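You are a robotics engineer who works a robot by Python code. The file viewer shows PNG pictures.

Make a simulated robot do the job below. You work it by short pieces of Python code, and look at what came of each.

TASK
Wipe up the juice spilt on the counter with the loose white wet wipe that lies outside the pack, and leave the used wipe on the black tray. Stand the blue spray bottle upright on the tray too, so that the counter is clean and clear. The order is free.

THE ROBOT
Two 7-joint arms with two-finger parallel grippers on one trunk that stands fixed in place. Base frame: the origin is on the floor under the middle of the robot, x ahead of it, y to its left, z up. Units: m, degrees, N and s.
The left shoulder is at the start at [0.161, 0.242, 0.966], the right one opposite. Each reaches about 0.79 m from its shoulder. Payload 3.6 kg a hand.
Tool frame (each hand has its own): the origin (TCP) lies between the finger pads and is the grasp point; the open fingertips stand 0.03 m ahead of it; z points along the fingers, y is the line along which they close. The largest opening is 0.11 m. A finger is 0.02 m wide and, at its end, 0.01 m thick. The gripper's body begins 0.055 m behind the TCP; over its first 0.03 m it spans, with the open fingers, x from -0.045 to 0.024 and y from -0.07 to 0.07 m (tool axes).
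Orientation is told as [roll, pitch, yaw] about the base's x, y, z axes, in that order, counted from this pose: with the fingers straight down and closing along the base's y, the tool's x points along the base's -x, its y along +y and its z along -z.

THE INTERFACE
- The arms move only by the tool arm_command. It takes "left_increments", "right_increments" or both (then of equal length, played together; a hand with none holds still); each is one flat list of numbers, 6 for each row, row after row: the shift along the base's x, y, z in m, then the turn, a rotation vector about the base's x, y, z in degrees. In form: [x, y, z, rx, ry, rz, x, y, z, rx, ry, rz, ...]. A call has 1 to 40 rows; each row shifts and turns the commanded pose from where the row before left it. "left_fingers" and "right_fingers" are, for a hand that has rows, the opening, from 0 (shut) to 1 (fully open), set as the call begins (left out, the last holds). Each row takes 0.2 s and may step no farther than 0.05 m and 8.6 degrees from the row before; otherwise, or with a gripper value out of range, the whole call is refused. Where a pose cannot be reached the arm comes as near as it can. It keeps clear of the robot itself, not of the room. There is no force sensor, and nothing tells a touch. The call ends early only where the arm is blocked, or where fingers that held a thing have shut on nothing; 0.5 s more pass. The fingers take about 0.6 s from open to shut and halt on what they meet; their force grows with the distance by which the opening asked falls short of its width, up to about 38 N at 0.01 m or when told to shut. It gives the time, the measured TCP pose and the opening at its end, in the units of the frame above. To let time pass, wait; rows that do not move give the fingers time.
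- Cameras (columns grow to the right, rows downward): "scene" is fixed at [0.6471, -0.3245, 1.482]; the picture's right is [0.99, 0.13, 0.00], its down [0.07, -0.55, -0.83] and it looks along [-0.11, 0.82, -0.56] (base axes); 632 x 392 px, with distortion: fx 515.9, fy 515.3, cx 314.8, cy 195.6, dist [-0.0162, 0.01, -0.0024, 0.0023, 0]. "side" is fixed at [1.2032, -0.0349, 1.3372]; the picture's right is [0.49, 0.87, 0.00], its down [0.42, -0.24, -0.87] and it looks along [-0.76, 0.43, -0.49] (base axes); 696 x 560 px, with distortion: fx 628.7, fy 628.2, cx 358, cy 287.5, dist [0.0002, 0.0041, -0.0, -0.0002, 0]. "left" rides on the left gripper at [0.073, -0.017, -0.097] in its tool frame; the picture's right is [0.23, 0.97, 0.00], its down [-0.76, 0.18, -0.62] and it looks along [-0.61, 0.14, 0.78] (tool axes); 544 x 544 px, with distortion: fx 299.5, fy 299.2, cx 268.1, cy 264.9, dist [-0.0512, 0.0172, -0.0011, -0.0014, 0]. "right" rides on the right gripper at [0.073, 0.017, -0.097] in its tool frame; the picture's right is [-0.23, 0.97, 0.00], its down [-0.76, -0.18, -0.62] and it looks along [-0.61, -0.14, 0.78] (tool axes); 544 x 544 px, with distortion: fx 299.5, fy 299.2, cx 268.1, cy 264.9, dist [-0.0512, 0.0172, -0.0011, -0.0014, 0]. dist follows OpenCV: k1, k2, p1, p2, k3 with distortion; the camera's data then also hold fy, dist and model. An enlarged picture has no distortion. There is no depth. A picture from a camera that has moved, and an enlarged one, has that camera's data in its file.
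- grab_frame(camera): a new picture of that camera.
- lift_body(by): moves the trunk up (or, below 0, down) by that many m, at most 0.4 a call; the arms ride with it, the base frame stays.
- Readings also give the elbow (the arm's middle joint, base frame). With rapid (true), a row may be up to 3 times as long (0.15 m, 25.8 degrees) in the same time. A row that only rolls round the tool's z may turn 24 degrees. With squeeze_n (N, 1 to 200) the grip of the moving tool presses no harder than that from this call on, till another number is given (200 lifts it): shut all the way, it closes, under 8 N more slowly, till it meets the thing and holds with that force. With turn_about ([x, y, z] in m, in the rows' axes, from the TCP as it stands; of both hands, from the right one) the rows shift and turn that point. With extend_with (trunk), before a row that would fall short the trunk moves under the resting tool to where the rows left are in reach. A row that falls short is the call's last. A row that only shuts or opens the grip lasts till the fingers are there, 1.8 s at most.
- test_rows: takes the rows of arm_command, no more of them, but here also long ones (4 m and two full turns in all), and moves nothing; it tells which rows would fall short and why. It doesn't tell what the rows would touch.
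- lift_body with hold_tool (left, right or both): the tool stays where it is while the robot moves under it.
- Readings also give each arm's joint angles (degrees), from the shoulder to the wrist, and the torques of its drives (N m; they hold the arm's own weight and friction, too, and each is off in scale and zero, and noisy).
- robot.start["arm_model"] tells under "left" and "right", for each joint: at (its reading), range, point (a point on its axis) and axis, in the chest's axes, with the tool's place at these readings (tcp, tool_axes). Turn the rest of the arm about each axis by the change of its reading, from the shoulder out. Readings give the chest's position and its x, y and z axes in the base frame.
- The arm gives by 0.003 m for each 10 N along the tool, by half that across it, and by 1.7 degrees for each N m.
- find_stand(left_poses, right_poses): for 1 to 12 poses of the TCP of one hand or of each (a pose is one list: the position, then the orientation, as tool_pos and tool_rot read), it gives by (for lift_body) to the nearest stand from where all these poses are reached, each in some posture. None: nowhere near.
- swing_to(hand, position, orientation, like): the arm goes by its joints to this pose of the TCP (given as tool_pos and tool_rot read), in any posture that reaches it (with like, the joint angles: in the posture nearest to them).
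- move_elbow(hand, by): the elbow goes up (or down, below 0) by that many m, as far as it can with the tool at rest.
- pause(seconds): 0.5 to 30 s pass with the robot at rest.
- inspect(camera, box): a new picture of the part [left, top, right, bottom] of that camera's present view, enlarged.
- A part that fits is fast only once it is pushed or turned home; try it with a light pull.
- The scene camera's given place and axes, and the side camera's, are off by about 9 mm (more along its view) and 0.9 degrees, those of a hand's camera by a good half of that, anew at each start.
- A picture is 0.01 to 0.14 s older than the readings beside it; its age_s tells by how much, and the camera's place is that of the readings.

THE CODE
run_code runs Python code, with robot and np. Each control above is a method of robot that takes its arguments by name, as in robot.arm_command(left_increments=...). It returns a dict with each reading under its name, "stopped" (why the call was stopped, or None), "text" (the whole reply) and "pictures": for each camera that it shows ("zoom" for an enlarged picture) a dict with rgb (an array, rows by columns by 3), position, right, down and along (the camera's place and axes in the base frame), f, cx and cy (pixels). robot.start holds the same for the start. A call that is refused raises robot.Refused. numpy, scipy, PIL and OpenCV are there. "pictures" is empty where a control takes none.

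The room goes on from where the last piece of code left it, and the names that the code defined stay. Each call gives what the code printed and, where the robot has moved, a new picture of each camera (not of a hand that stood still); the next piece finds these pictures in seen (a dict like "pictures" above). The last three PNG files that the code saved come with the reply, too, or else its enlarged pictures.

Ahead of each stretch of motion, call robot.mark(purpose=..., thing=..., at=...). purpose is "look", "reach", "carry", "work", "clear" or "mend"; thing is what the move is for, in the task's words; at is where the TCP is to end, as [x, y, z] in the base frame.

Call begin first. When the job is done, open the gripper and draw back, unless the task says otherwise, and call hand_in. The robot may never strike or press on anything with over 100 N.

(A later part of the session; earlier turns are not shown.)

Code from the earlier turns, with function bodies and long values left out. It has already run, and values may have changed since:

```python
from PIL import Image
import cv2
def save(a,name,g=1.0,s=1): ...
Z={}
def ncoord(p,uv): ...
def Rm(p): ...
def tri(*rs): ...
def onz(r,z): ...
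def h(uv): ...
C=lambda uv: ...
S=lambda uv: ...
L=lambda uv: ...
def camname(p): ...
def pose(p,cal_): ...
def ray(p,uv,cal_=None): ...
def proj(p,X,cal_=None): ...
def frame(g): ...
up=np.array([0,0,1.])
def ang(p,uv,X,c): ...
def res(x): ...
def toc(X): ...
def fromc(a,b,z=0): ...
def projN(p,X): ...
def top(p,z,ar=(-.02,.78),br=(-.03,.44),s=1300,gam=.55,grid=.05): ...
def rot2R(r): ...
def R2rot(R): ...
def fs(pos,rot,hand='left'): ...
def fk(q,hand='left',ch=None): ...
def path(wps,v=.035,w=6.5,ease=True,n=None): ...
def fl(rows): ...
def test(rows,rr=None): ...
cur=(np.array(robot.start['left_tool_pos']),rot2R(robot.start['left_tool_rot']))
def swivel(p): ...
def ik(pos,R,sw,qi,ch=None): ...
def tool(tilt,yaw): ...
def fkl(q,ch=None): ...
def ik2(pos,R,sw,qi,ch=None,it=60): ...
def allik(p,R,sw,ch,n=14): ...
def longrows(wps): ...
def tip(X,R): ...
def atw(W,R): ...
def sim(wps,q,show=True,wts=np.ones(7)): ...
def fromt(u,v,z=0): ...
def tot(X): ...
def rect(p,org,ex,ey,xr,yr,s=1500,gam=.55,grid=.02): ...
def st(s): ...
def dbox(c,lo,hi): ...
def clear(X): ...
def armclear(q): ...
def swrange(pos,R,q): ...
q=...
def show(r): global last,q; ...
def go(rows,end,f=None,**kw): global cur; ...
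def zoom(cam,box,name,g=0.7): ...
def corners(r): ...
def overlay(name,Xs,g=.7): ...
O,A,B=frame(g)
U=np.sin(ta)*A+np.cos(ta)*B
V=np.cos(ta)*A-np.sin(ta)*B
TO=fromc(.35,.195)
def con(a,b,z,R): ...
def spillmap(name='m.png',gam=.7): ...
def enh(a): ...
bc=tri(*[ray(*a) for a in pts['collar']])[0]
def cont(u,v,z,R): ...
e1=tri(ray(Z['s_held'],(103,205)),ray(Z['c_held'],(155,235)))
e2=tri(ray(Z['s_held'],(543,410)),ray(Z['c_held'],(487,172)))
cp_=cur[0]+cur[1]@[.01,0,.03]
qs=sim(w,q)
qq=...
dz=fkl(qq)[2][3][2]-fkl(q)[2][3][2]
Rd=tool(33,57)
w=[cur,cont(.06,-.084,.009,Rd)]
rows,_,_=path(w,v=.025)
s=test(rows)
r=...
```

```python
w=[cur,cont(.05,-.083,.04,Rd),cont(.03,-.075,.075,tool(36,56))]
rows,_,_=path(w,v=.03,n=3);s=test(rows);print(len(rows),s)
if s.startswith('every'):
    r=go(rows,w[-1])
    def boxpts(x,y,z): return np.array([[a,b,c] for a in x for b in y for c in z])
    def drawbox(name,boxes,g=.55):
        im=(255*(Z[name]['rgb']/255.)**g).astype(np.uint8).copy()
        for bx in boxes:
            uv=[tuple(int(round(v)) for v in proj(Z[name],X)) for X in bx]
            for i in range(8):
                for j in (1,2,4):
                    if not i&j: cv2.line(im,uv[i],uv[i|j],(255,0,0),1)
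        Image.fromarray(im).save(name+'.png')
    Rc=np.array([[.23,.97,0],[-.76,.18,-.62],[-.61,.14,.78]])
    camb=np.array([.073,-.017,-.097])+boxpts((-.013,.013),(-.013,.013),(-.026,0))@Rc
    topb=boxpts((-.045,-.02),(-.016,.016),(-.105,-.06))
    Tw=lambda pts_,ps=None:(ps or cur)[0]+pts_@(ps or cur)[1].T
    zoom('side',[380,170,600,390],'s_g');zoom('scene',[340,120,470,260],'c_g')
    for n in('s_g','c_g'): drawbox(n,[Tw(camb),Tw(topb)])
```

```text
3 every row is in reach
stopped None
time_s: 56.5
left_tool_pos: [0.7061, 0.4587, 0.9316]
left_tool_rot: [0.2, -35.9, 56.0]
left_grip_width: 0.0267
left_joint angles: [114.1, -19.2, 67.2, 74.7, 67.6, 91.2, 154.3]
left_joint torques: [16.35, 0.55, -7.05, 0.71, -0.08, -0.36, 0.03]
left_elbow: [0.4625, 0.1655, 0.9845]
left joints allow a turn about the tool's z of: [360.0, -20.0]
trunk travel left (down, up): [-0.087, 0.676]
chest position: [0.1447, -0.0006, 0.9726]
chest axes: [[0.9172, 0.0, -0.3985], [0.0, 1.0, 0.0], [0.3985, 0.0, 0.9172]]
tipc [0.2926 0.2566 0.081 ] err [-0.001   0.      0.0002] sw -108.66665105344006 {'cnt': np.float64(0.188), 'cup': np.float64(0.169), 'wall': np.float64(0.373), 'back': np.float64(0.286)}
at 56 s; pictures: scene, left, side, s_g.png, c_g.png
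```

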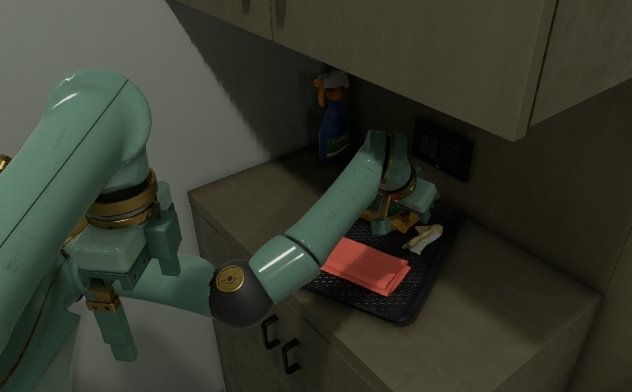

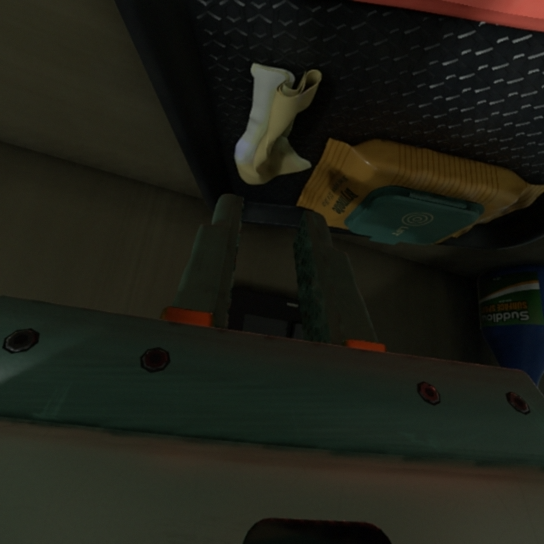

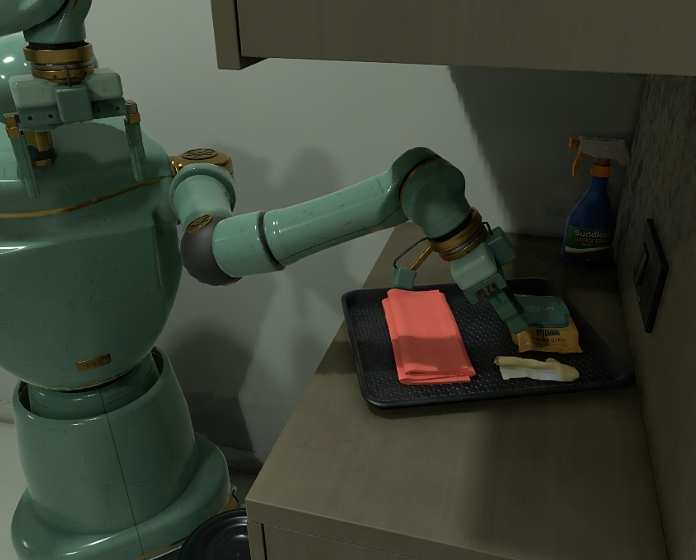

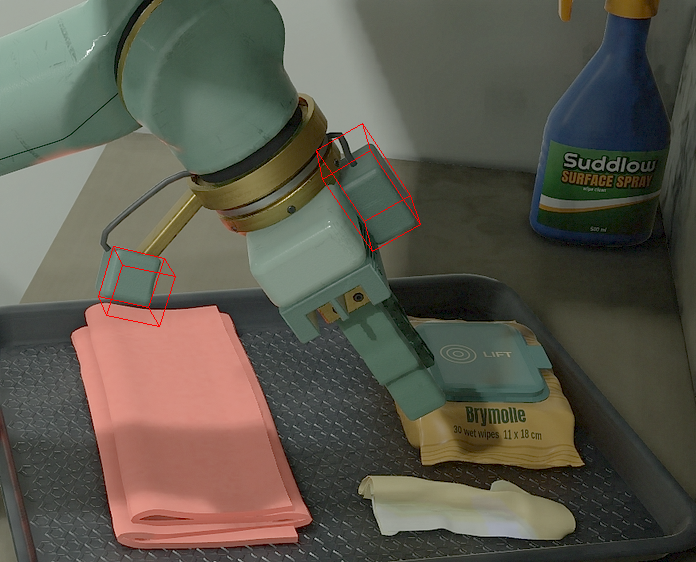

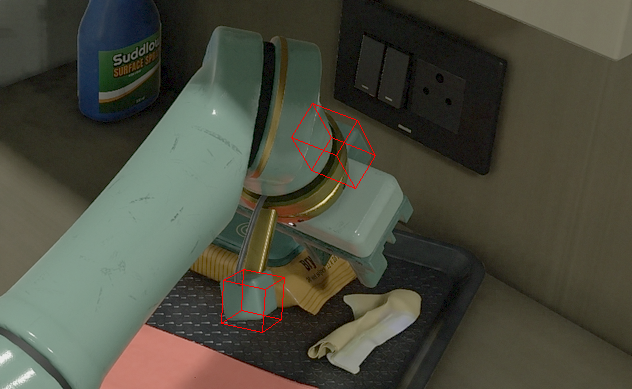

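```python
yb=50.4;Rb=tool(57,yb);hb=np.array([np.cos(np.radians(yb)),np.sin(np.radians(yb)),0]);lb=np.cross(up,hb)
gp=bc-.010*hb+.061*up
print('cam low',(Tw(camb,(gp,Rb))[:,2]-O[2]).min(),'top box',np.unique(np.round([[(x-bc)@hb,x[2]-O[2]] for x in Tw(topb,(gp,Rb))],3),axis=0))
pre=(gp-.095*hb+.02*up,Rb)
w=[cur,(fromc(.45,.235,.11),tool(46,52)),(fromc(.6,.235,.10),tool(54,50.5)),pre]
qs=sim(w+[(gp,Rb)],q);print([armclear(x) for x in qs])
rows,Pp,RR=path(w,v=.04);s=test(rows);print(len(rows),s)
print([round((Tw(camb,(p,R))[:,2]-O[2]).min(),3) for p,R in zip(Pp,RR)])
yp=0;Rp=tool(57,yp);hp=np.array([np.cos(np.radians(yp)),np.sin(np.radians(yp)),0])
pp=fromt(.023,.06,.061+.004)-.01*hp
full=w+[(gp,Rb),(gp+.045*up-.02*hb,Rb),(pp+.05*up,Rp),(pp,Rp),(pp-.11*hp+.03*up,Rp)]
print(test(longrows(full)));q2=sim(full,q);print([armclear(x) for x in q2[4:]])
```

```text
cam low 0.035167518527253194 top box [[-0.087  0.135]
 [-0.074  0.156]
 [-0.049  0.11 ]
 [-0.036  0.131]]
1 [114 -15  72 103  88  83 119] err 0.000 sw -101 E [ 0.266 -0.12   0.154] W [0.433 0.099 0.242]
2 [116   2  79 110 106  88  89] err 0.000 sw -95 E [ 0.333 -0.05   0.161] W [0.585 0.082 0.212]
3 [114  13  83 103 114  88  83] err 0.000 sw -94 E [ 0.382 -0.019  0.149] W [0.644 0.098 0.184]
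4 [112  24  84  76 120  71 101] err 0.000 sw -96 E [0.437 0.002 0.136] W [0.653 0.193 0.164]
[{'cnt': np.float64(0.171), 'cup': np.float64(0.189), 'wall': np.float64(0.327), 'back': np.float64(0.316)}, {'cnt': np.float64(0.148), 'cup': np.float64(0.219), 'wall': np.float64(0.175), 'back': np.float64(0.333)}, {'cnt': np.float64(0.125), 'cup': np.float64(0.247), 'wall': np.float64(0.116), 'back': np.float64(0.317)}, {'cnt': np.float64(0.112), 'cup': np.float64(0.267), 'wall': np.float64(0.107), 'back': np.float64(0.222)}]
12 every row is in reach
[np.float64(0.127), np.float64(0.125), np.float64(0.123), np.float64(0.119), np.float64(0.115), np.float64(0.11), np.float64(0.105), np.float64(0.099), np.float64(0.092), np.float64(0.084), np.float64(0.073), np.float64(0.061), np.float64(0.055)]
every row is in reach
1 [114 -15  72 103  88  83 119] err 0.000 sw -101 E [ 0.266 -0.12   0.154] W [0.433 0.099 0.242]
2 [116   2  79 110 106  88  89] err 0.000 sw -95 E [ 0.333 -0.05   0.161] W [0.585 0.082 0.212]
3 [114  13  83 103 114  88  83] err 0.000 sw -94 E [ 0.382 -0.019  0.149] W [0.644 0.098 0.184]
4 [112  24  84  76 120  71 101] err 0.000 sw -96 E [0.437 0.002 0.136] W [0.653 0.193 0.164]
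5 [116  22  79  81 114  78  99] err 0.000 sw -96 E [ 0.426 -0.002  0.16 ] W [0.651 0.173 0.209]
6 [129  -8  88 112  86 126  36] err 0.000 sw -80 E [ 0.3   -0.094  0.223] W [0.534 0.076 0.218]
7 [123  -7  93 114  93 125  33] err 0.000 sw -81 E [ 0.297 -0.088  0.193] W [0.534 0.076 0.168]
8 [142   0  94 128  67 131   6] err 0.000 sw -62 E [ 0.35  -0.085  0.29 ] W [ 0.612 -0.002  0.198]
[{'cnt': np.float64(0.136), 'cup': np.float64(0.222), 'wall': np.float64(0.109), 'back': np.float64(0.242)}, {'cnt': np.float64(0.197), 'cup': np.float64(0.211), 'wall': np.float64(0.226), 'back': np.float64(0.339)}, {'cnt': np.float64(0.153), 'cup': np.float64(0.252), 'wall': np.float64(0.226), 'back': np.float64(0.339)}, {'cnt': np.float64(0.199), 'cup': np.float64(0.178), 'wall': np.float64(0.148), 'back': np.float64(0.417)}]
at 56 s; pictures: scene, side
```

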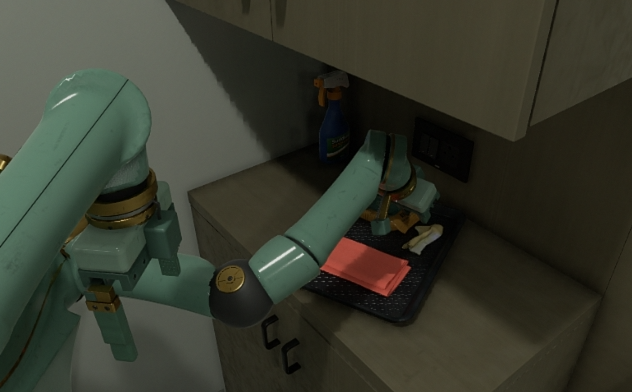

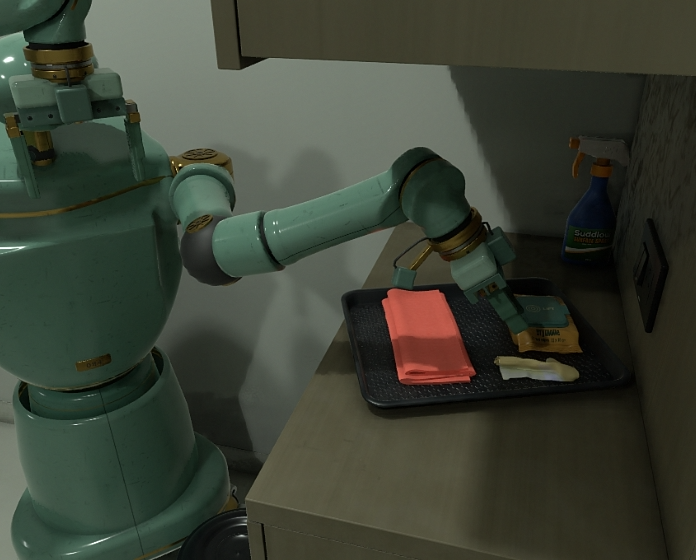

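```python
robot.mark(purpose='reach',thing='blue spray bottle',at=fl(gp))
r=go(rows,w[-1],.75)
zoom('side',[440,120,660,300],'s_g',.55);zoom('left',[100,60,440,360],'l_b',.45);zoom('scene',[230,55,390,195],'c_g',.5)
```

```text
stopped None
time_s: 59.4
left_tool_pos: [0.4574, 0.7342, 0.9068]
left_tool_rot: [-0.5, -57.0, 50.6]
left_grip_width: 0.0824
left_joint angles: [104.6, 15.3, 76.8, 102.9, 116.8, 96.6, 88.3]
left_joint torques: [10.57, 1.46, -7.96, 1.38, 0.6, 0.04, 0.02]
left_elbow: [0.4524, 0.3542, 0.9291]
left joints allow a turn about the tool's z of: [320.0, -120.0]
trunk travel left (down, up): [-0.087, 0.676]
chest position: [0.1423, 0.0009, 0.9749]
chest axes: [[0.9184, -0.0001, -0.3957], [0.0, 1.0, -0.0002], [0.3957, 0.0002, 0.9184]]
tipc [0.662  0.2832 0.0642] err [ 0.0006  0.001  -0.0005] sw -106.62010142194221 {'cnt': np.float64(0.078), 'cup': np.float64(0.248), 'wall': np.float64(0.114), 'back': np.float64(0.316)}
at 59 s; pictures: scene, left, side, s_g.png, l_b.png, c_g.png
```

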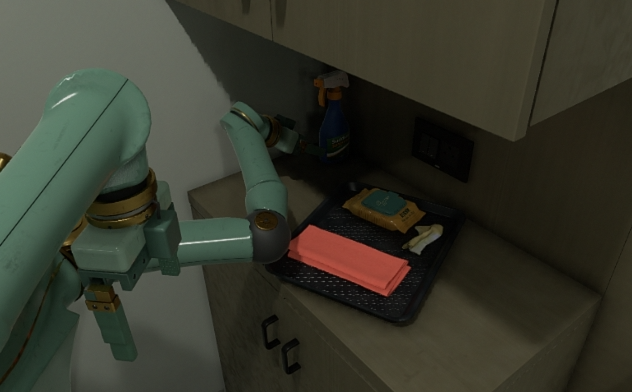

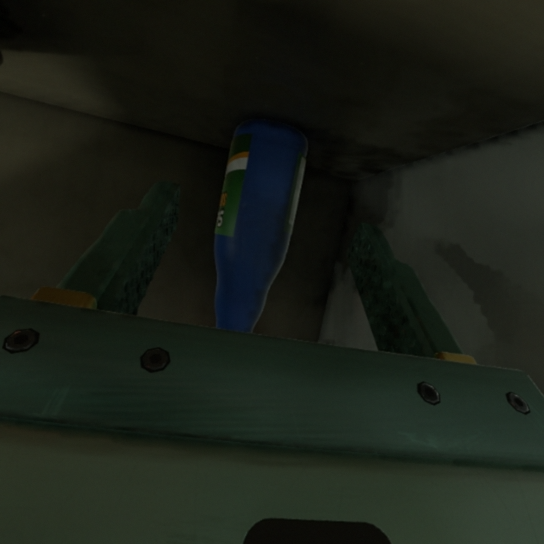

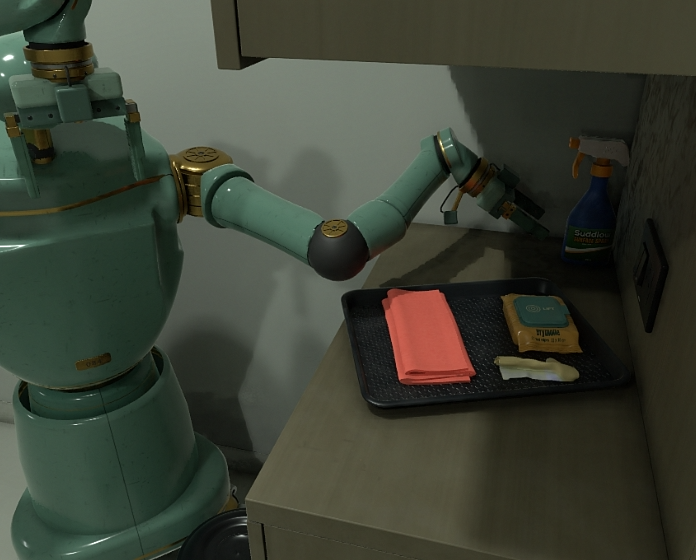

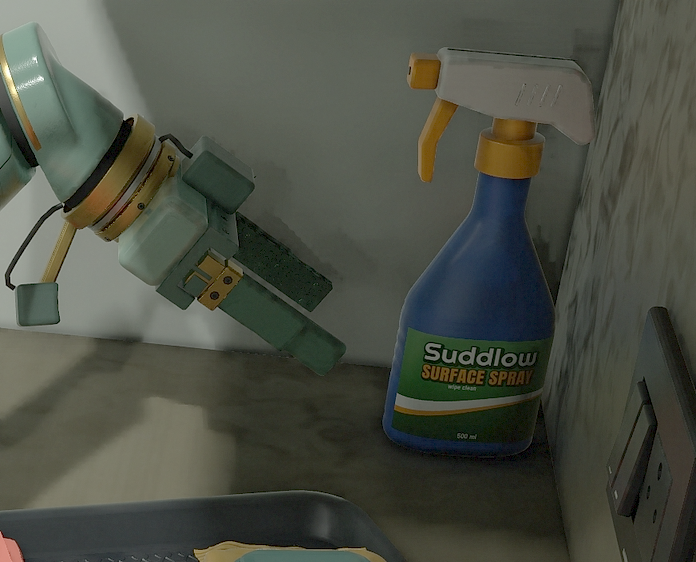

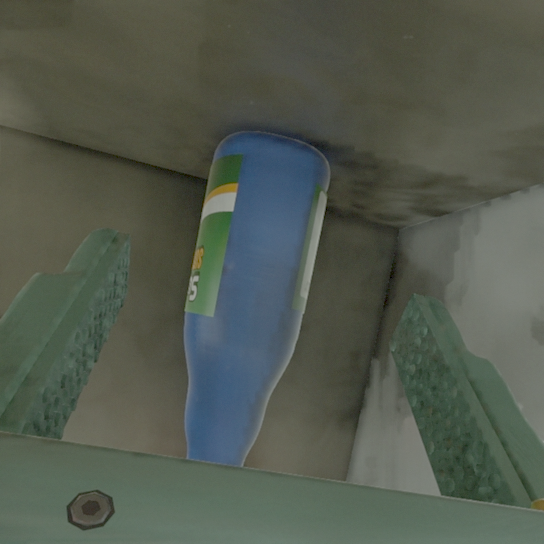

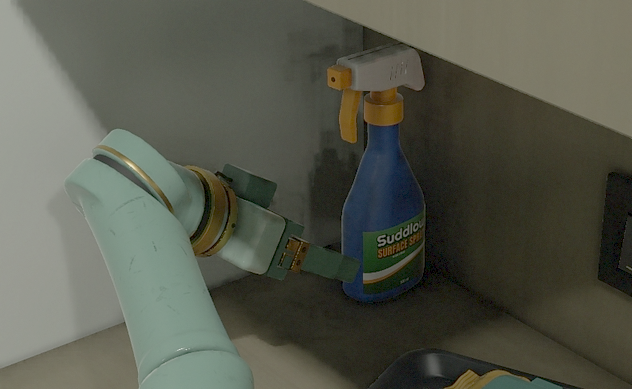

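```python
pm=np.array(last['left_tool_pos'])
ims=[rect(Z['l_b'],bc+d*hb,-lb,up,(-.06,.06),(-.02,.16),s=3500,gam=.45,grid=.01) for d in (-.03,0)]
Image.fromarray(np.hstack(ims)).save('b.png')
print({k:proj(Z['l_b'],v).round() for k,v in corners(last).items()})
def onplane(r_,X,n): o,d=r_; return o+d*((X-o)@n)/(d@n)
for uv,d in (((186,440),0),((250,448),0),((214,317),-.034),((293,307),-.034),((184,330),-.005),((299,335),-.005)):
    X=onplane(ray(Z['l_b'],uv),bc+d*hb,hb)-bc; print(uv,X@lb,X[2])
print('tcp lateral',(pm-bc)@lb)
rest=[cur,(gp,Rb),(gp+.045*up-.02*hb,Rb),(pp+.05*up,Rp),(pp,Rp),(pp-.11*hp+.03*up,Rp)]
for sw in (-106.6,-95,-85):
    qq=q.copy()
    for s_ in np.linspace(-106.6,sw,4): qq,e=ik2(*cur,s_,qq)
    print(sw,fkl(qq)[2][3][2]-fkl(q)[2][3][2]);q2=sim(rest,qq);print([float(armclear(x)['cnt']) for x in q2],[float(armclear(x)['cup']) for x in q2])
```

```text
{(-1, -1): array([129., 300.]), (-1, 1): array([390., 349.]), (1, -1): array([132., 237.]), (1, 1): array([415., 297.])}
(186, 440) -0.017351421231287995 0.13226402311573993
(250, 448) 0.013088602404213617 0.13126855913275481
(214, 317) -0.015311409284501467 0.07316396897464539
(293, 307) 0.014384242712484459 0.06332348281398748
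(184, 330) -0.027086824182876508 0.08155466079451956
(299, 335) 0.024657079405780012 0.0739169610894087
tcp lateral 0.00021372742484819266
-106.6 0.0006830507361533789
1 [105  25  78  76 124  77 105] err 0.000 sw -107 E [0.444 0.002 0.105] W [0.653 0.193 0.164]
2 [109  24  73  81 118  84 103] err 0.000 sw -107 E [0.434 0.001 0.126] W [0.651 0.173 0.209]
3 [116  -6  77 112  85 143  34] err 0.000 sw -96 E [ 0.298 -0.081  0.161] W [0.534 0.076 0.218]
4 [110  -7  82 114  94 141  34] err 0.000 sw -98 E [ 0.296 -0.083  0.124] W [0.534 0.076 0.168]
5 [135   0  90 128  62 144   0] err 0.000 sw -71 E [ 0.337 -0.074  0.254] W [ 0.612 -0.002  0.198]
[0.081, 0.102, 0.156, 0.119, 0.199] [0.267, 0.222, 0.213, 0.263, 0.202]
-95 0.04342542016191653
1 [111  24  84  76 120  72 101] err 0.000 sw -97 E [0.438 0.003 0.133] W [0.653 0.193 0.164]
2 [116  22  79  81 114  78  99] err 0.000 sw -96 E [ 0.426 -0.001  0.157] W [0.651 0.173 0.209]
3 [128  -8  88 112  86 127  36] err 0.000 sw -81 E [ 0.299 -0.093  0.218] W [0.534 0.076 0.218]
4 [122  -7  92 114  93 126  33] err 0.000 sw -82 E [ 0.296 -0.088  0.188] W [0.534 0.076 0.168]
5 [142   0  94 128  67 132   6] err 0.000 sw -63 E [ 0.348 -0.084  0.287] W [ 0.612 -0.002  0.198]
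[0.109, 0.133, 0.194, 0.152, 0.199] [0.267, 0.222, 0.213, 0.254, 0.18]
-85 0.08095299985309723
1 [117  24  89  76 117  67  98] err 0.000 sw -88 E [0.436 0.002 0.159] W [0.653 0.193 0.164]
2 [122  21  84  81 111  72  96] err 0.000 sw -87 E [ 0.425 -0.005  0.186] W [0.651 0.173 0.209]
3 [137  -7  96 112  86 115  36] err 0.000 sw -70 E [ 0.31  -0.103  0.261] W [0.534 0.076 0.218]
4 [132  -6 100 114  93 115  32] err 0.000 sw -70 E [ 0.307 -0.092  0.234] W [0.534 0.076 0.168]
5 [149   1  98 128  70 121  10] err 0.000 sw -55 E [ 0.364 -0.094  0.317] W [ 0.612 -0.002  0.198]
[0.135, 0.162, 0.206, 0.16, 0.199] [0.267, 0.222, 0.195, 0.225, 0.164]
at 59 s; pictures: b.png
```

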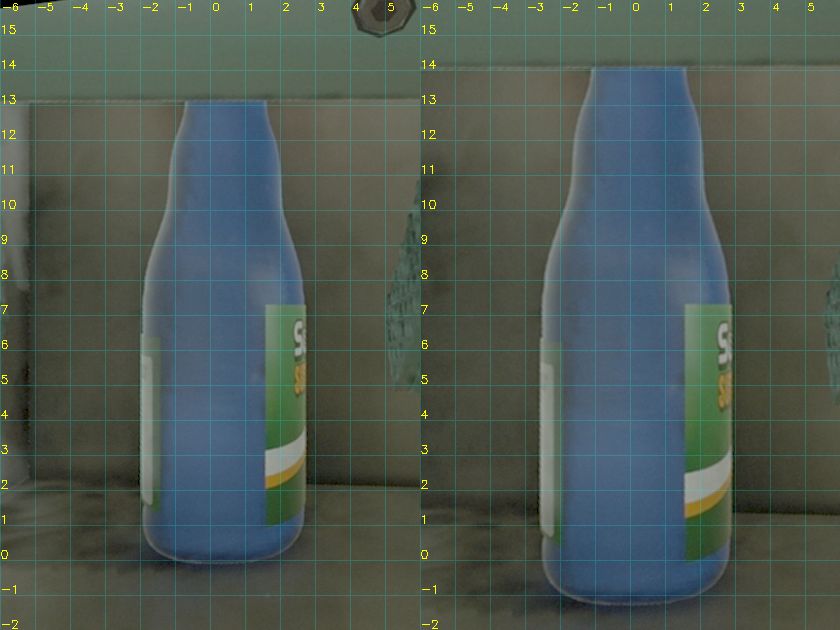

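```python
bc=bc-.0015*lb; gp=bc-.010*hb+.061*up
w=[cur,(gp-.04*hb+.005*up,Rb),(gp,Rb)]
rows,_,_=path(w,v=.026);s=test(rows);print(len(rows),s)
if s.startswith('every'):
    r=go(rows,w[-1])
    zoom('side',[470,120,660,290],'s_g',.55);zoom('left',[60,30,480,360],'l_b',.45)
```

```text
6 every row is in reach
stopped None
time_s: 61.1
left_tool_pos: [0.5176, 0.805, 0.8867]
left_tool_rot: [-0.5, -57.0, 50.7]
left_grip_width: 0.0824
left_joint angles: [104.6, 25.0, 78.0, 75.9, 123.7, 77.0, 105.2]
left_joint torques: [10.56, 1.67, -6.89, 1.95, 0.64, -0.22, -0.05]
left_elbow: [0.4306, 0.3964, 0.933]
left joints allow a turn about the tool's z of: [320.0, -110.0]
trunk travel left (down, up): [-0.087, 0.676]
chest position: [0.1422, 0.0008, 0.9749]
chest axes: [[0.9184, -0.0001, -0.3956], [0.0, 1.0, -0.0002], [0.3956, 0.0001, 0.9184]]
tipc [0.6696 0.3759 0.0441] err [-0.0009 -0.0004 -0.0006] sw -107.35003605921275 {'cnt': np.float64(0.081), 'cup': np.float64(0.267), 'wall': np.float64(0.106), 'back': np.float64(0.223)}
at 61 s; pictures: scene, left, side, s_g.png, l_b.png
```

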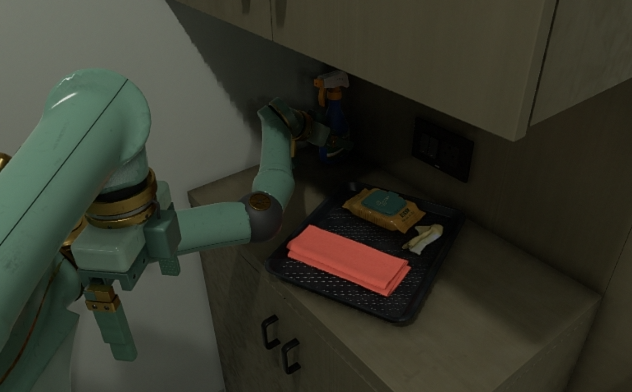

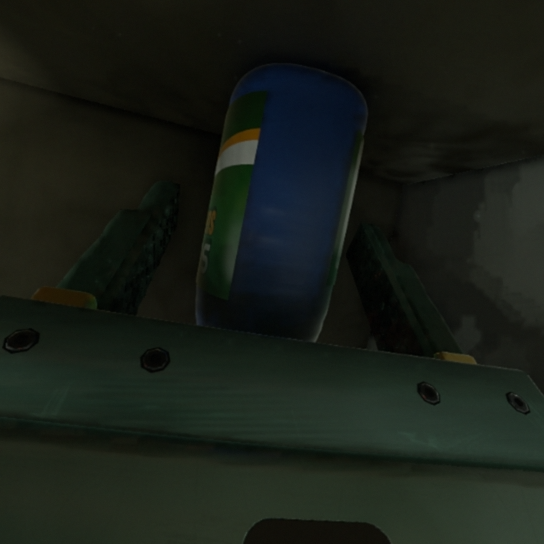

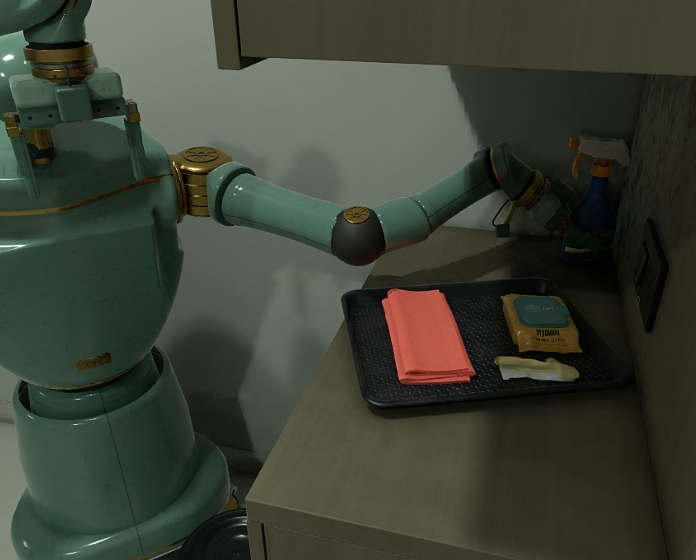

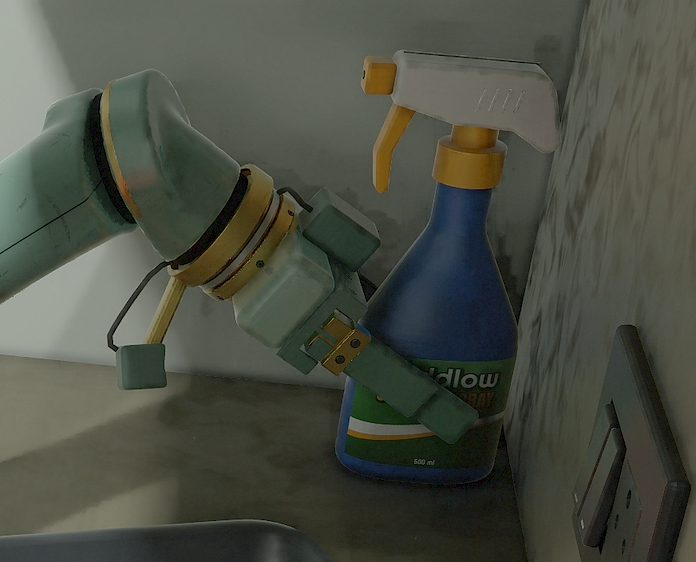

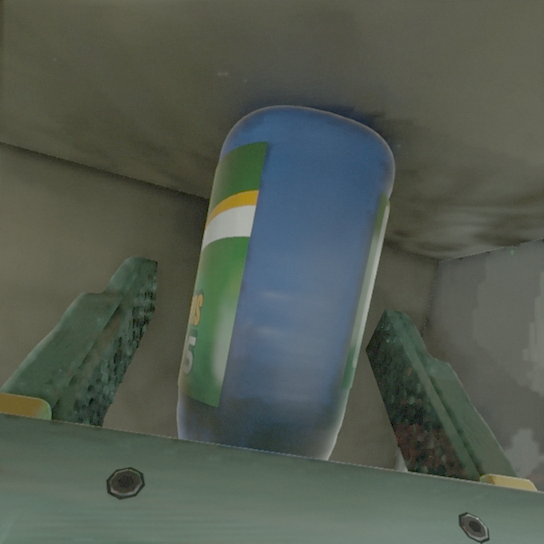

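```python
r=go(np.zeros((1,6)),cur,0.0,squeeze_n=30)
grip=r
zoom('side',[470,120,660,290],'s_g0',.55);zoom('left',[60,30,480,360],'l_b0',.45)
yp=-4;Rp=tool(57,yp);hp=np.array([np.cos(np.radians(yp)),np.sin(np.radians(yp)),0])
pp=fromt(.023,.058,.061+.004)-.01*hp
w=[cur,(gp+.028*up-.012*hb,Rb),(fromc(.58,.285,.061+.055),tool(57,32)),(pp+.05*up+.03*V,tool(57,0)),(pp+.028*up,Rp)]
rows,Pp,RR=path(w,v=.03,w=6);s=test(rows);print(len(rows),s);qs=sim(w,q)
if s.startswith('every') and .04<r['left_grip_width']<.056:
    robot.mark(purpose='carry',thing='blue spray bottle',at=fl(pp))
    r=go(rows,w[-1])
    zoom('side',[350,130,640,410],'s_g',.55);zoom('left',[60,0,480,360],'l_b',.45);zoom('scene',[260,90,460,310],'c_g',.55)
```

```text
stopped None
time_s: 62.5
left_tool_pos: [0.5179, 0.8053, 0.887]
left_tool_rot: [-0.3, -56.9, 50.6]
left_grip_width: 0.0505
left_joint angles: [104.7, 25.1, 77.9, 75.7, 123.5, 77.1, 105.3]
left_joint torques: [11.18, 2.73, -7.33, 1.97, 0.55, -0.34, -0.01]
left_elbow: [0.4298, 0.4011, 0.9324]
left joints allow a turn about the tool's z of: [320.0, -110.0]
trunk travel left (down, up): [-0.087, 0.676]
chest position: [0.1423, 0.0009, 0.9749]
chest axes: [[0.9184, -0.0002, -0.3957], [0.0001, 1.0, -0.0003], [0.3957, 0.0002, 0.9184]]
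tipc [0.6696 0.3763 0.0443] err [-0.0006 -0.0001 -0.0003] sw -107.35682793014591 {'cnt': np.float64(0.082), 'cup': np.float64(0.266), 'wall': np.float64(0.106), 'back': np.float64(0.223)}
14 every row is in reach
1 [107  24  75  79 120  81 104] err 0.000 sw -107 E [0.437 0.001 0.118] W [0.651 0.181 0.192]
2 [109  14  72  96 112 109  78] err 0.000 sw -106 E [ 0.384 -0.018  0.128] W [0.616 0.13  0.219]
3 [121  -4  81 114  78 145  25] err 0.000 sw -90 E [ 0.309 -0.073  0.184] W [0.561 0.066 0.218]
4 [116  -5  82 111  84 144  27] err 0.000 sw -93 E [ 0.303 -0.076  0.159] W [0.54  0.085 0.196]
stopped None
time_s: 65.9
left_tool_pos: [0.5804, 0.5145, 0.918]
left_tool_rot: [-0.3, -56.8, -3.5]
left_grip_width: 0.0505
left_joint angles: [119.1, -5.1, 84.3, 110.7, 84.9, 139.7, 28.4]
left_joint torques: [14.27, -1.35, -8.61, -0.68, 1.53, 1.31, -0.04]
left_elbow: [0.4724, 0.2421, 1.0021]
left joints allow a turn about the tool's z of: [200.0, -150.0]
trunk travel left (down, up): [-0.087, 0.676]
chest position: [0.1424, 0.0012, 0.9752]
chest axes: [[0.9184, -0.0002, -0.3955], [0.0, 1.0, -0.0005], [0.3955, 0.0005, 0.9184]]
tipc [0.3985 0.2064 0.0753] err [ 0.0019 -0.0016 -0.0013] sw -89.21387512074689 {'cnt': np.float64(0.159), 'cup': np.float64(0.234), 'wall': np.float64(0.22), 'back': np.float64(0.329)}
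at 66 s; pictures: scene, left, side, s_g.png, l_b.png, c_g.png
```

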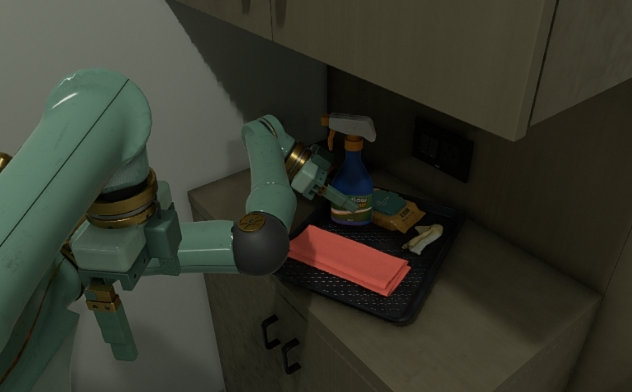

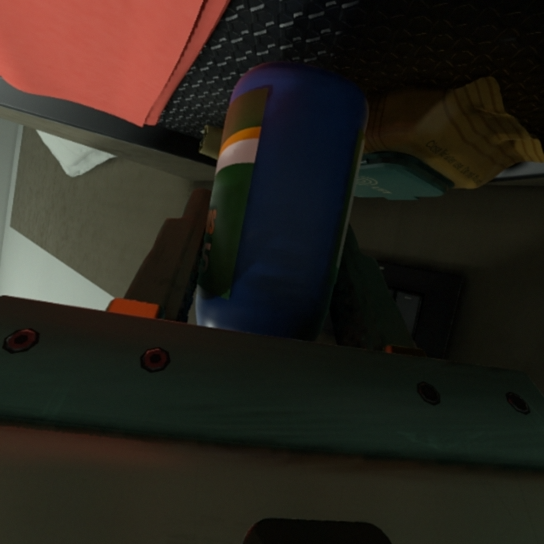

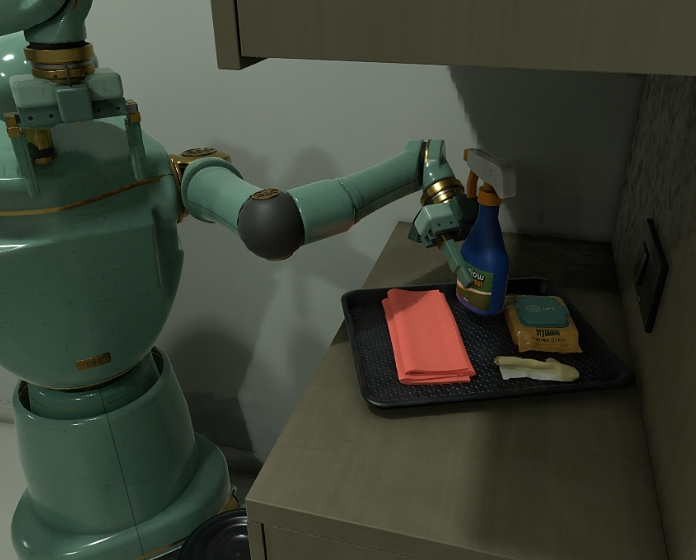

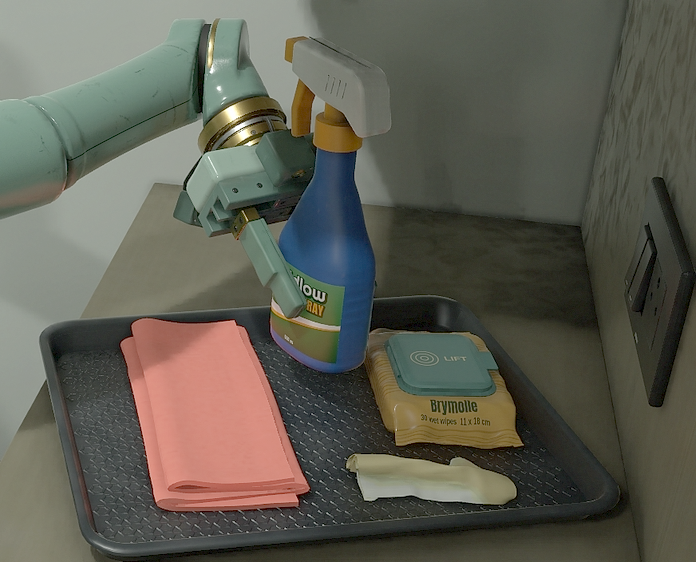

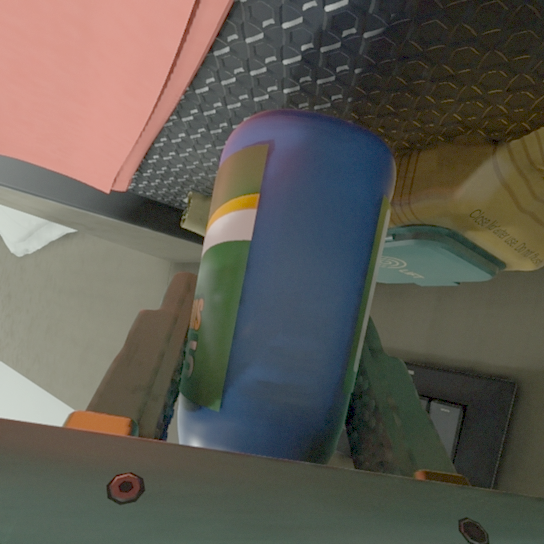

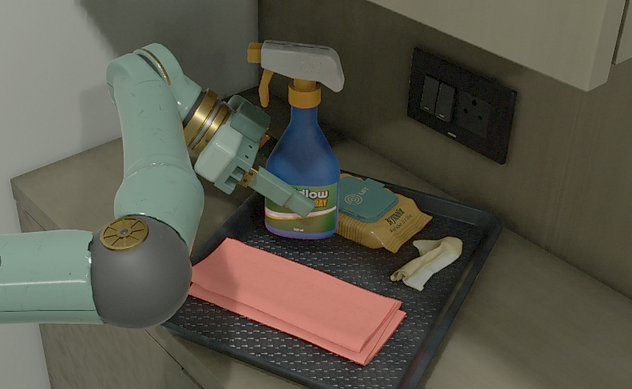

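```python
col,e=tri(ray(Z['s_g'],(338,131)),ray(Z['c_g'],(305,94)));print(tot(col),e)
bn=np.array(last['left_tool_pos'])+.0095*hp;print(tot(bn))
lp=np.cross(up,hp);t_=np.linspace(0,2*np.pi,80)
se=lambda c:np.sign(c)*np.abs(c)**(2/2.8)
foot=[tot(bn+hp*.0405*se(np.cos(t))+lp*.0255*se(np.sin(t))) for t in t_]
ims=[]
for k in ('c_tray','s_tray','l_b'):
    im=rect(Z[k],TO+.008*up,U,V,(-.06,.12),(-.06,.15),s=2800)
    cv2.polylines(im,[np.array([[(f[0]+.06)*2800,(.15-f[1])*2800] for f in foot]).astype(np.int32)],True,(0,255,0),1);ims.append(im)
Image.fromarray(np.hstack(ims)).save('t1.png')
```

```text
[0.0227 0.0548 0.2033] [0.0004 0.0004]
[0.0221 0.0561 0.0917]
at 66 s; pictures: t1.png
```

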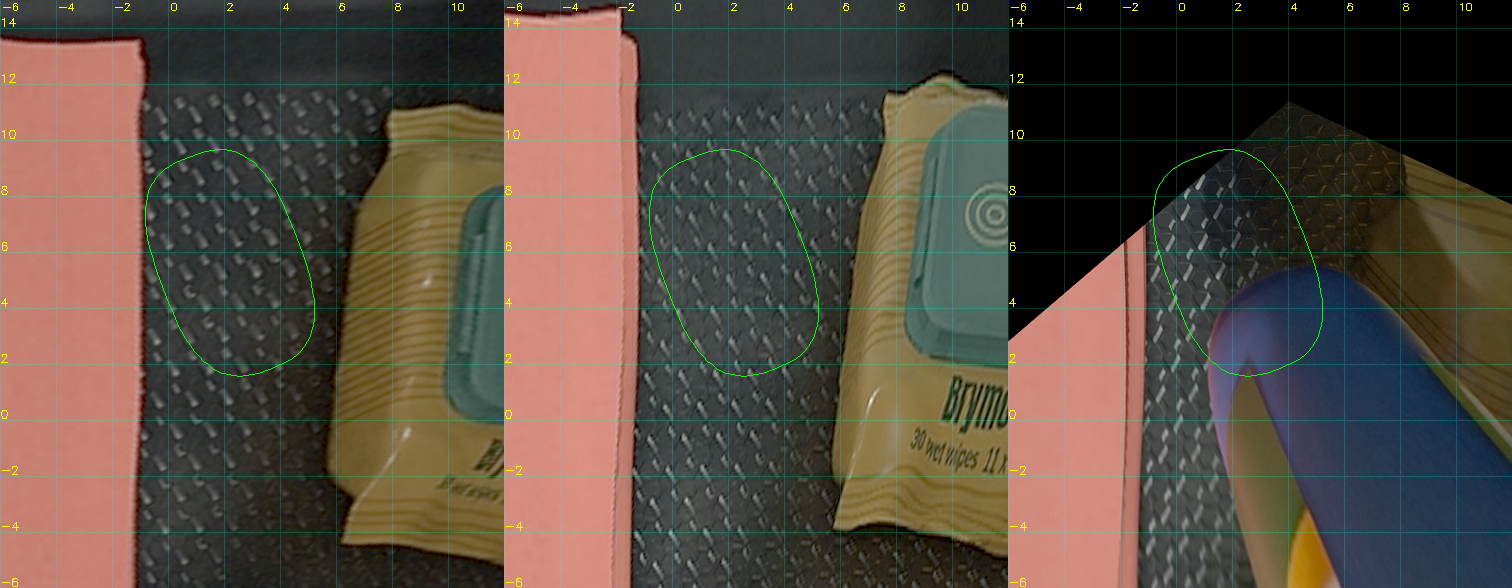

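```python
yp=-9;Rp=tool(57,yp);hp=np.array([np.cos(np.radians(yp)),np.sin(np.radians(yp)),0])
pp=fromt(.025,.06,.0635)-.01*hp
rows,_,_=path([cur,(pp+.012*up,Rp),(pp,Rp)],v=.01,n=5);s=test(rows);print(rows,s)
if s.startswith('every'):
    r=go(rows,(pp,Rp))
    zoom('side',[420,230,560,360],'s_g',.55);zoom('left',[60,0,480,360],'l_b',.45);zoom('scene',[290,120,420,260],'c_g',.55)
```

```text
[[-0.0003  0.0013 -0.0043 -0.      0.     -1.8751]
 [-0.0004  0.0017 -0.0073  0.     -0.     -2.4085]
 [-0.0001  0.0005 -0.0087  0.      0.     -0.7164]
 [ 0.      0.     -0.0062  0.      0.      0.    ]
 [ 0.      0.     -0.0031  0.      0.      0.    ]] every row is in reach
stopped None
time_s: 67.1
left_tool_pos: [0.5781, 0.5201, 0.8915]
left_tool_rot: [-0.2, -57.0, -8.7]
left_grip_width: 0.0505
left_joint angles: [119.5, -1.9, 89.9, 108.0, 82.5, 141.8, 19.1]
left_joint torques: [13.25, -0.37, -7.91, -0.41, 1.06, 1.01, -0.04]
left_elbow: [0.4685, 0.2569, 1.0011]
left joints allow a turn about the tool's z of: [190.0, -160.0]
trunk travel left (down, up): [-0.087, 0.676]
chest position: [0.1425, 0.0011, 0.9752]
chest axes: [[0.9184, -0.0002, -0.3956], [0.0, 1.0, -0.0005], [0.3956, 0.0005, 0.9184]]
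tipc [0.4027 0.207  0.0489] err [0.0005 0.0005 0.0017] sw -85.38411578102993 {'cnt': np.float64(0.147), 'cup': np.float64(0.26), 'wall': np.float64(0.207), 'back': np.float64(0.316)}
at 67 s; pictures: scene, left, side, s_g.png, l_b.png, c_g.png
```

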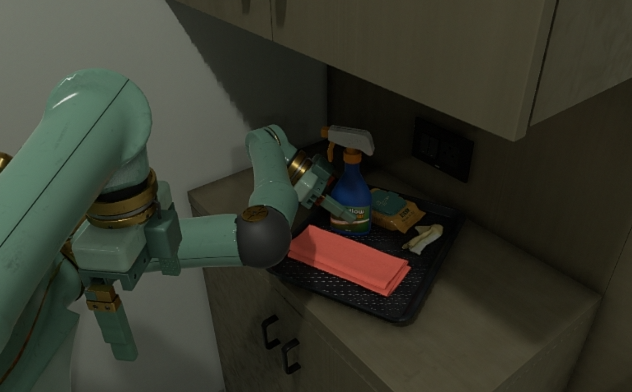

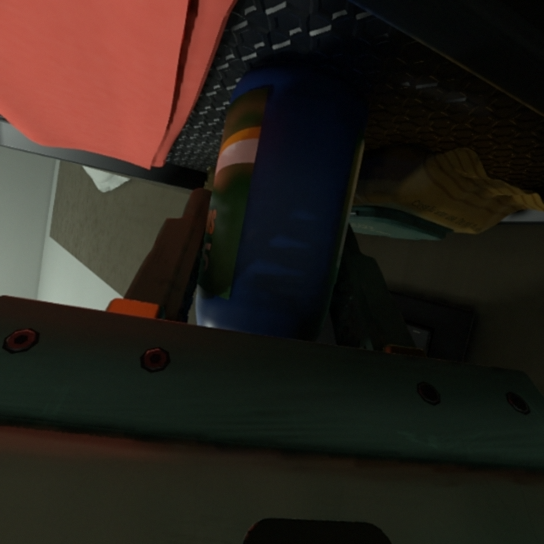

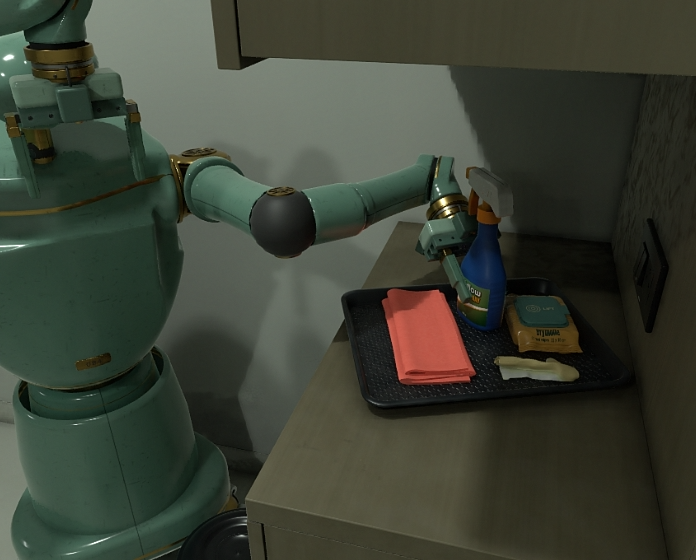

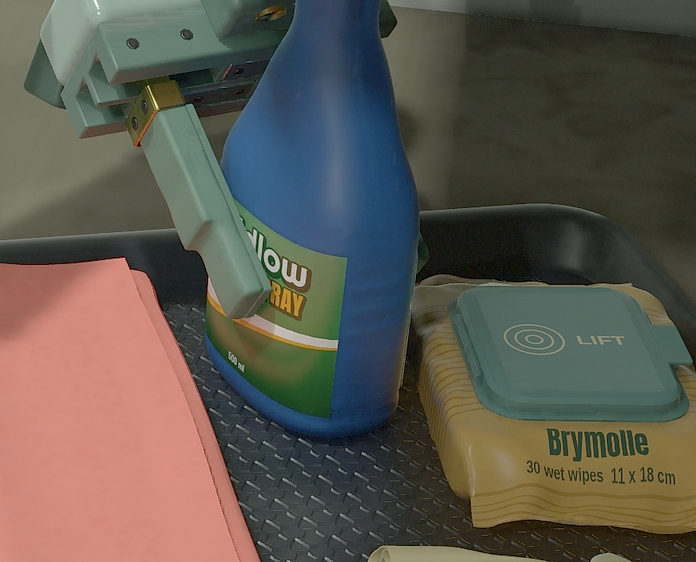

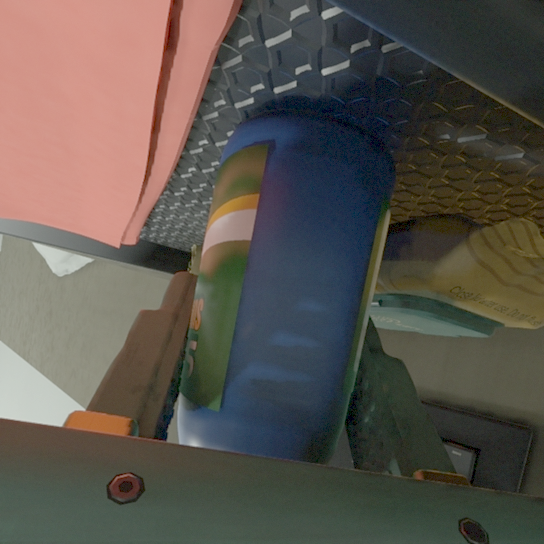

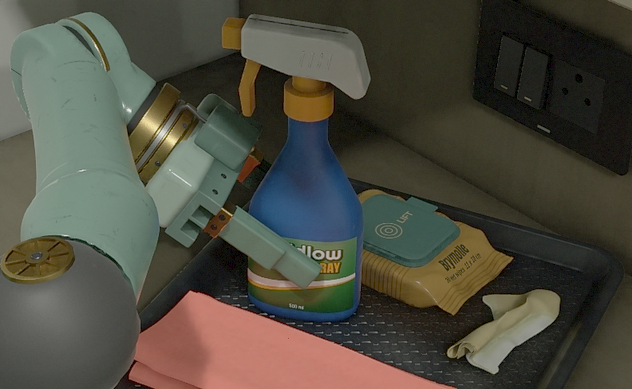

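```python
w=[cur,(pp-.045*hp+.008*up,Rp),(pp-.09*hp+.028*up,Rp),(pp-.135*hp+.06*up-.005*np.cross(up,hp),tool(52,-6))]
rows,Pp,RR=path(w,v=.028);s=test(rows);print(len(rows),s);qs=sim(w,q);print([armclear(x) for x in qs])
if s.startswith('every') and min(min(armclear(x).values()) for x in qs)>.09:
    robot.mark(purpose='clear',thing='blue spray bottle',at=fl(w[-1][0]))
    r=go(np.zeros((1,6)),cur,.72)
    if r['left_grip_width']>.07: r=go(rows,w[-1])
    zoom('side',[240,150,660,560],'s_g',.6);zoom('left',[60,0,480,360],'l_b',.45);zoom('scene',[250,110,560,392],'c_g',.6)
```

```text
7 every row is in reach
1 [128   1  94 114  71 143   6] err 0.000 sw -76 E [ 0.334 -0.061  0.217] W [0.588 0.071 0.175]
2 [138   5  94 117  60 142  -2] err 0.000 sw -66 E [ 0.364 -0.06   0.266] W [0.625 0.045 0.195]
3 [144   5  87 120  50 139   0] err 0.000 sw -64 E [ 0.376 -0.073  0.3  ] W [0.646 0.014 0.24 ]
[{'cnt': np.float64(0.174), 'cup': np.float64(0.23), 'wall': np.float64(0.172), 'back': np.float64(0.344)}, {'cnt': np.float64(0.195), 'cup': np.float64(0.184), 'wall': np.float64(0.135), 'back': np.float64(0.37)}, {'cnt': np.float64(0.24), 'cup': np.float64(0.162), 'wall': np.float64(0.114), 'back': np.float64(0.401)}]
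stopped None
time_s: 67.7
left_tool_pos: [0.579, 0.5193, 0.8907]
left_tool_rot: [-0.3, -56.9, -8.7]
left_grip_width: 0.0795
left_joint angles: [119.4, -2.1, 90.0, 108.2, 82.6, 141.8, 19.1]
left_joint torques: [12.05, -1.09, -7.25, -0.64, 0.67, 0.57, -0.02]
left_elbow: [0.4719, 0.2602, 1.0]
left joints allow a turn about the tool's z of: [190.0, -160.0]
trunk travel left (down, up): [-0.087, 0.676]
chest position: [0.1421, 0.0009, 0.9753]
chest axes: [[0.9186, -0.0001, -0.3952], [0.0, 1.0, -0.0002], [0.3952, 0.0002, 0.9186]]
tipc [0.4015 0.207  0.048 ] err [ 0.0014 -0.0003  0.0009] sw -85.40563738694657 {'cnt': np.float64(0.146), 'cup': np.float64(0.261), 'wall': np.float64(0.208), 'back': np.float64(0.317)}
stopped None
time_s: 69.5
left_tool_pos: [0.4439, 0.5371, 0.9486]
left_tool_rot: [-0.1, -52.2, -5.9]
left_grip_width: 0.0795
left_joint angles: [145.7, 5.4, 87.5, 119.6, 50.8, 137.0, 1.1]
left_joint torques: [8.62, -3.78, -5.65, -3.36, 0.55, 0.63, 0.03]
left_elbow: [0.4213, 0.3009, 1.1308]
left joints allow a turn about the tool's z of: [190.0, -190.0]
trunk travel left (down, up): [-0.087, 0.676]
chest position: [0.1423, 0.0008, 0.9745]
chest axes: [[0.9182, 0.0, -0.3961], [0.0, 1.0, -0.0001], [0.3961, 0.0001, 0.9182]]
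tipc [0.5115 0.1242 0.1039] err [ 0.0004  0.0013 -0.0012] sw -61.91289215797155 {'cnt': np.float64(0.24), 'cup': np.float64(0.159), 'wall': np.float64(0.113), 'back': np.float64(0.4)}
at 70 s; pictures: scene, left, side, s_g.png, l_b.png, c_g.png
```

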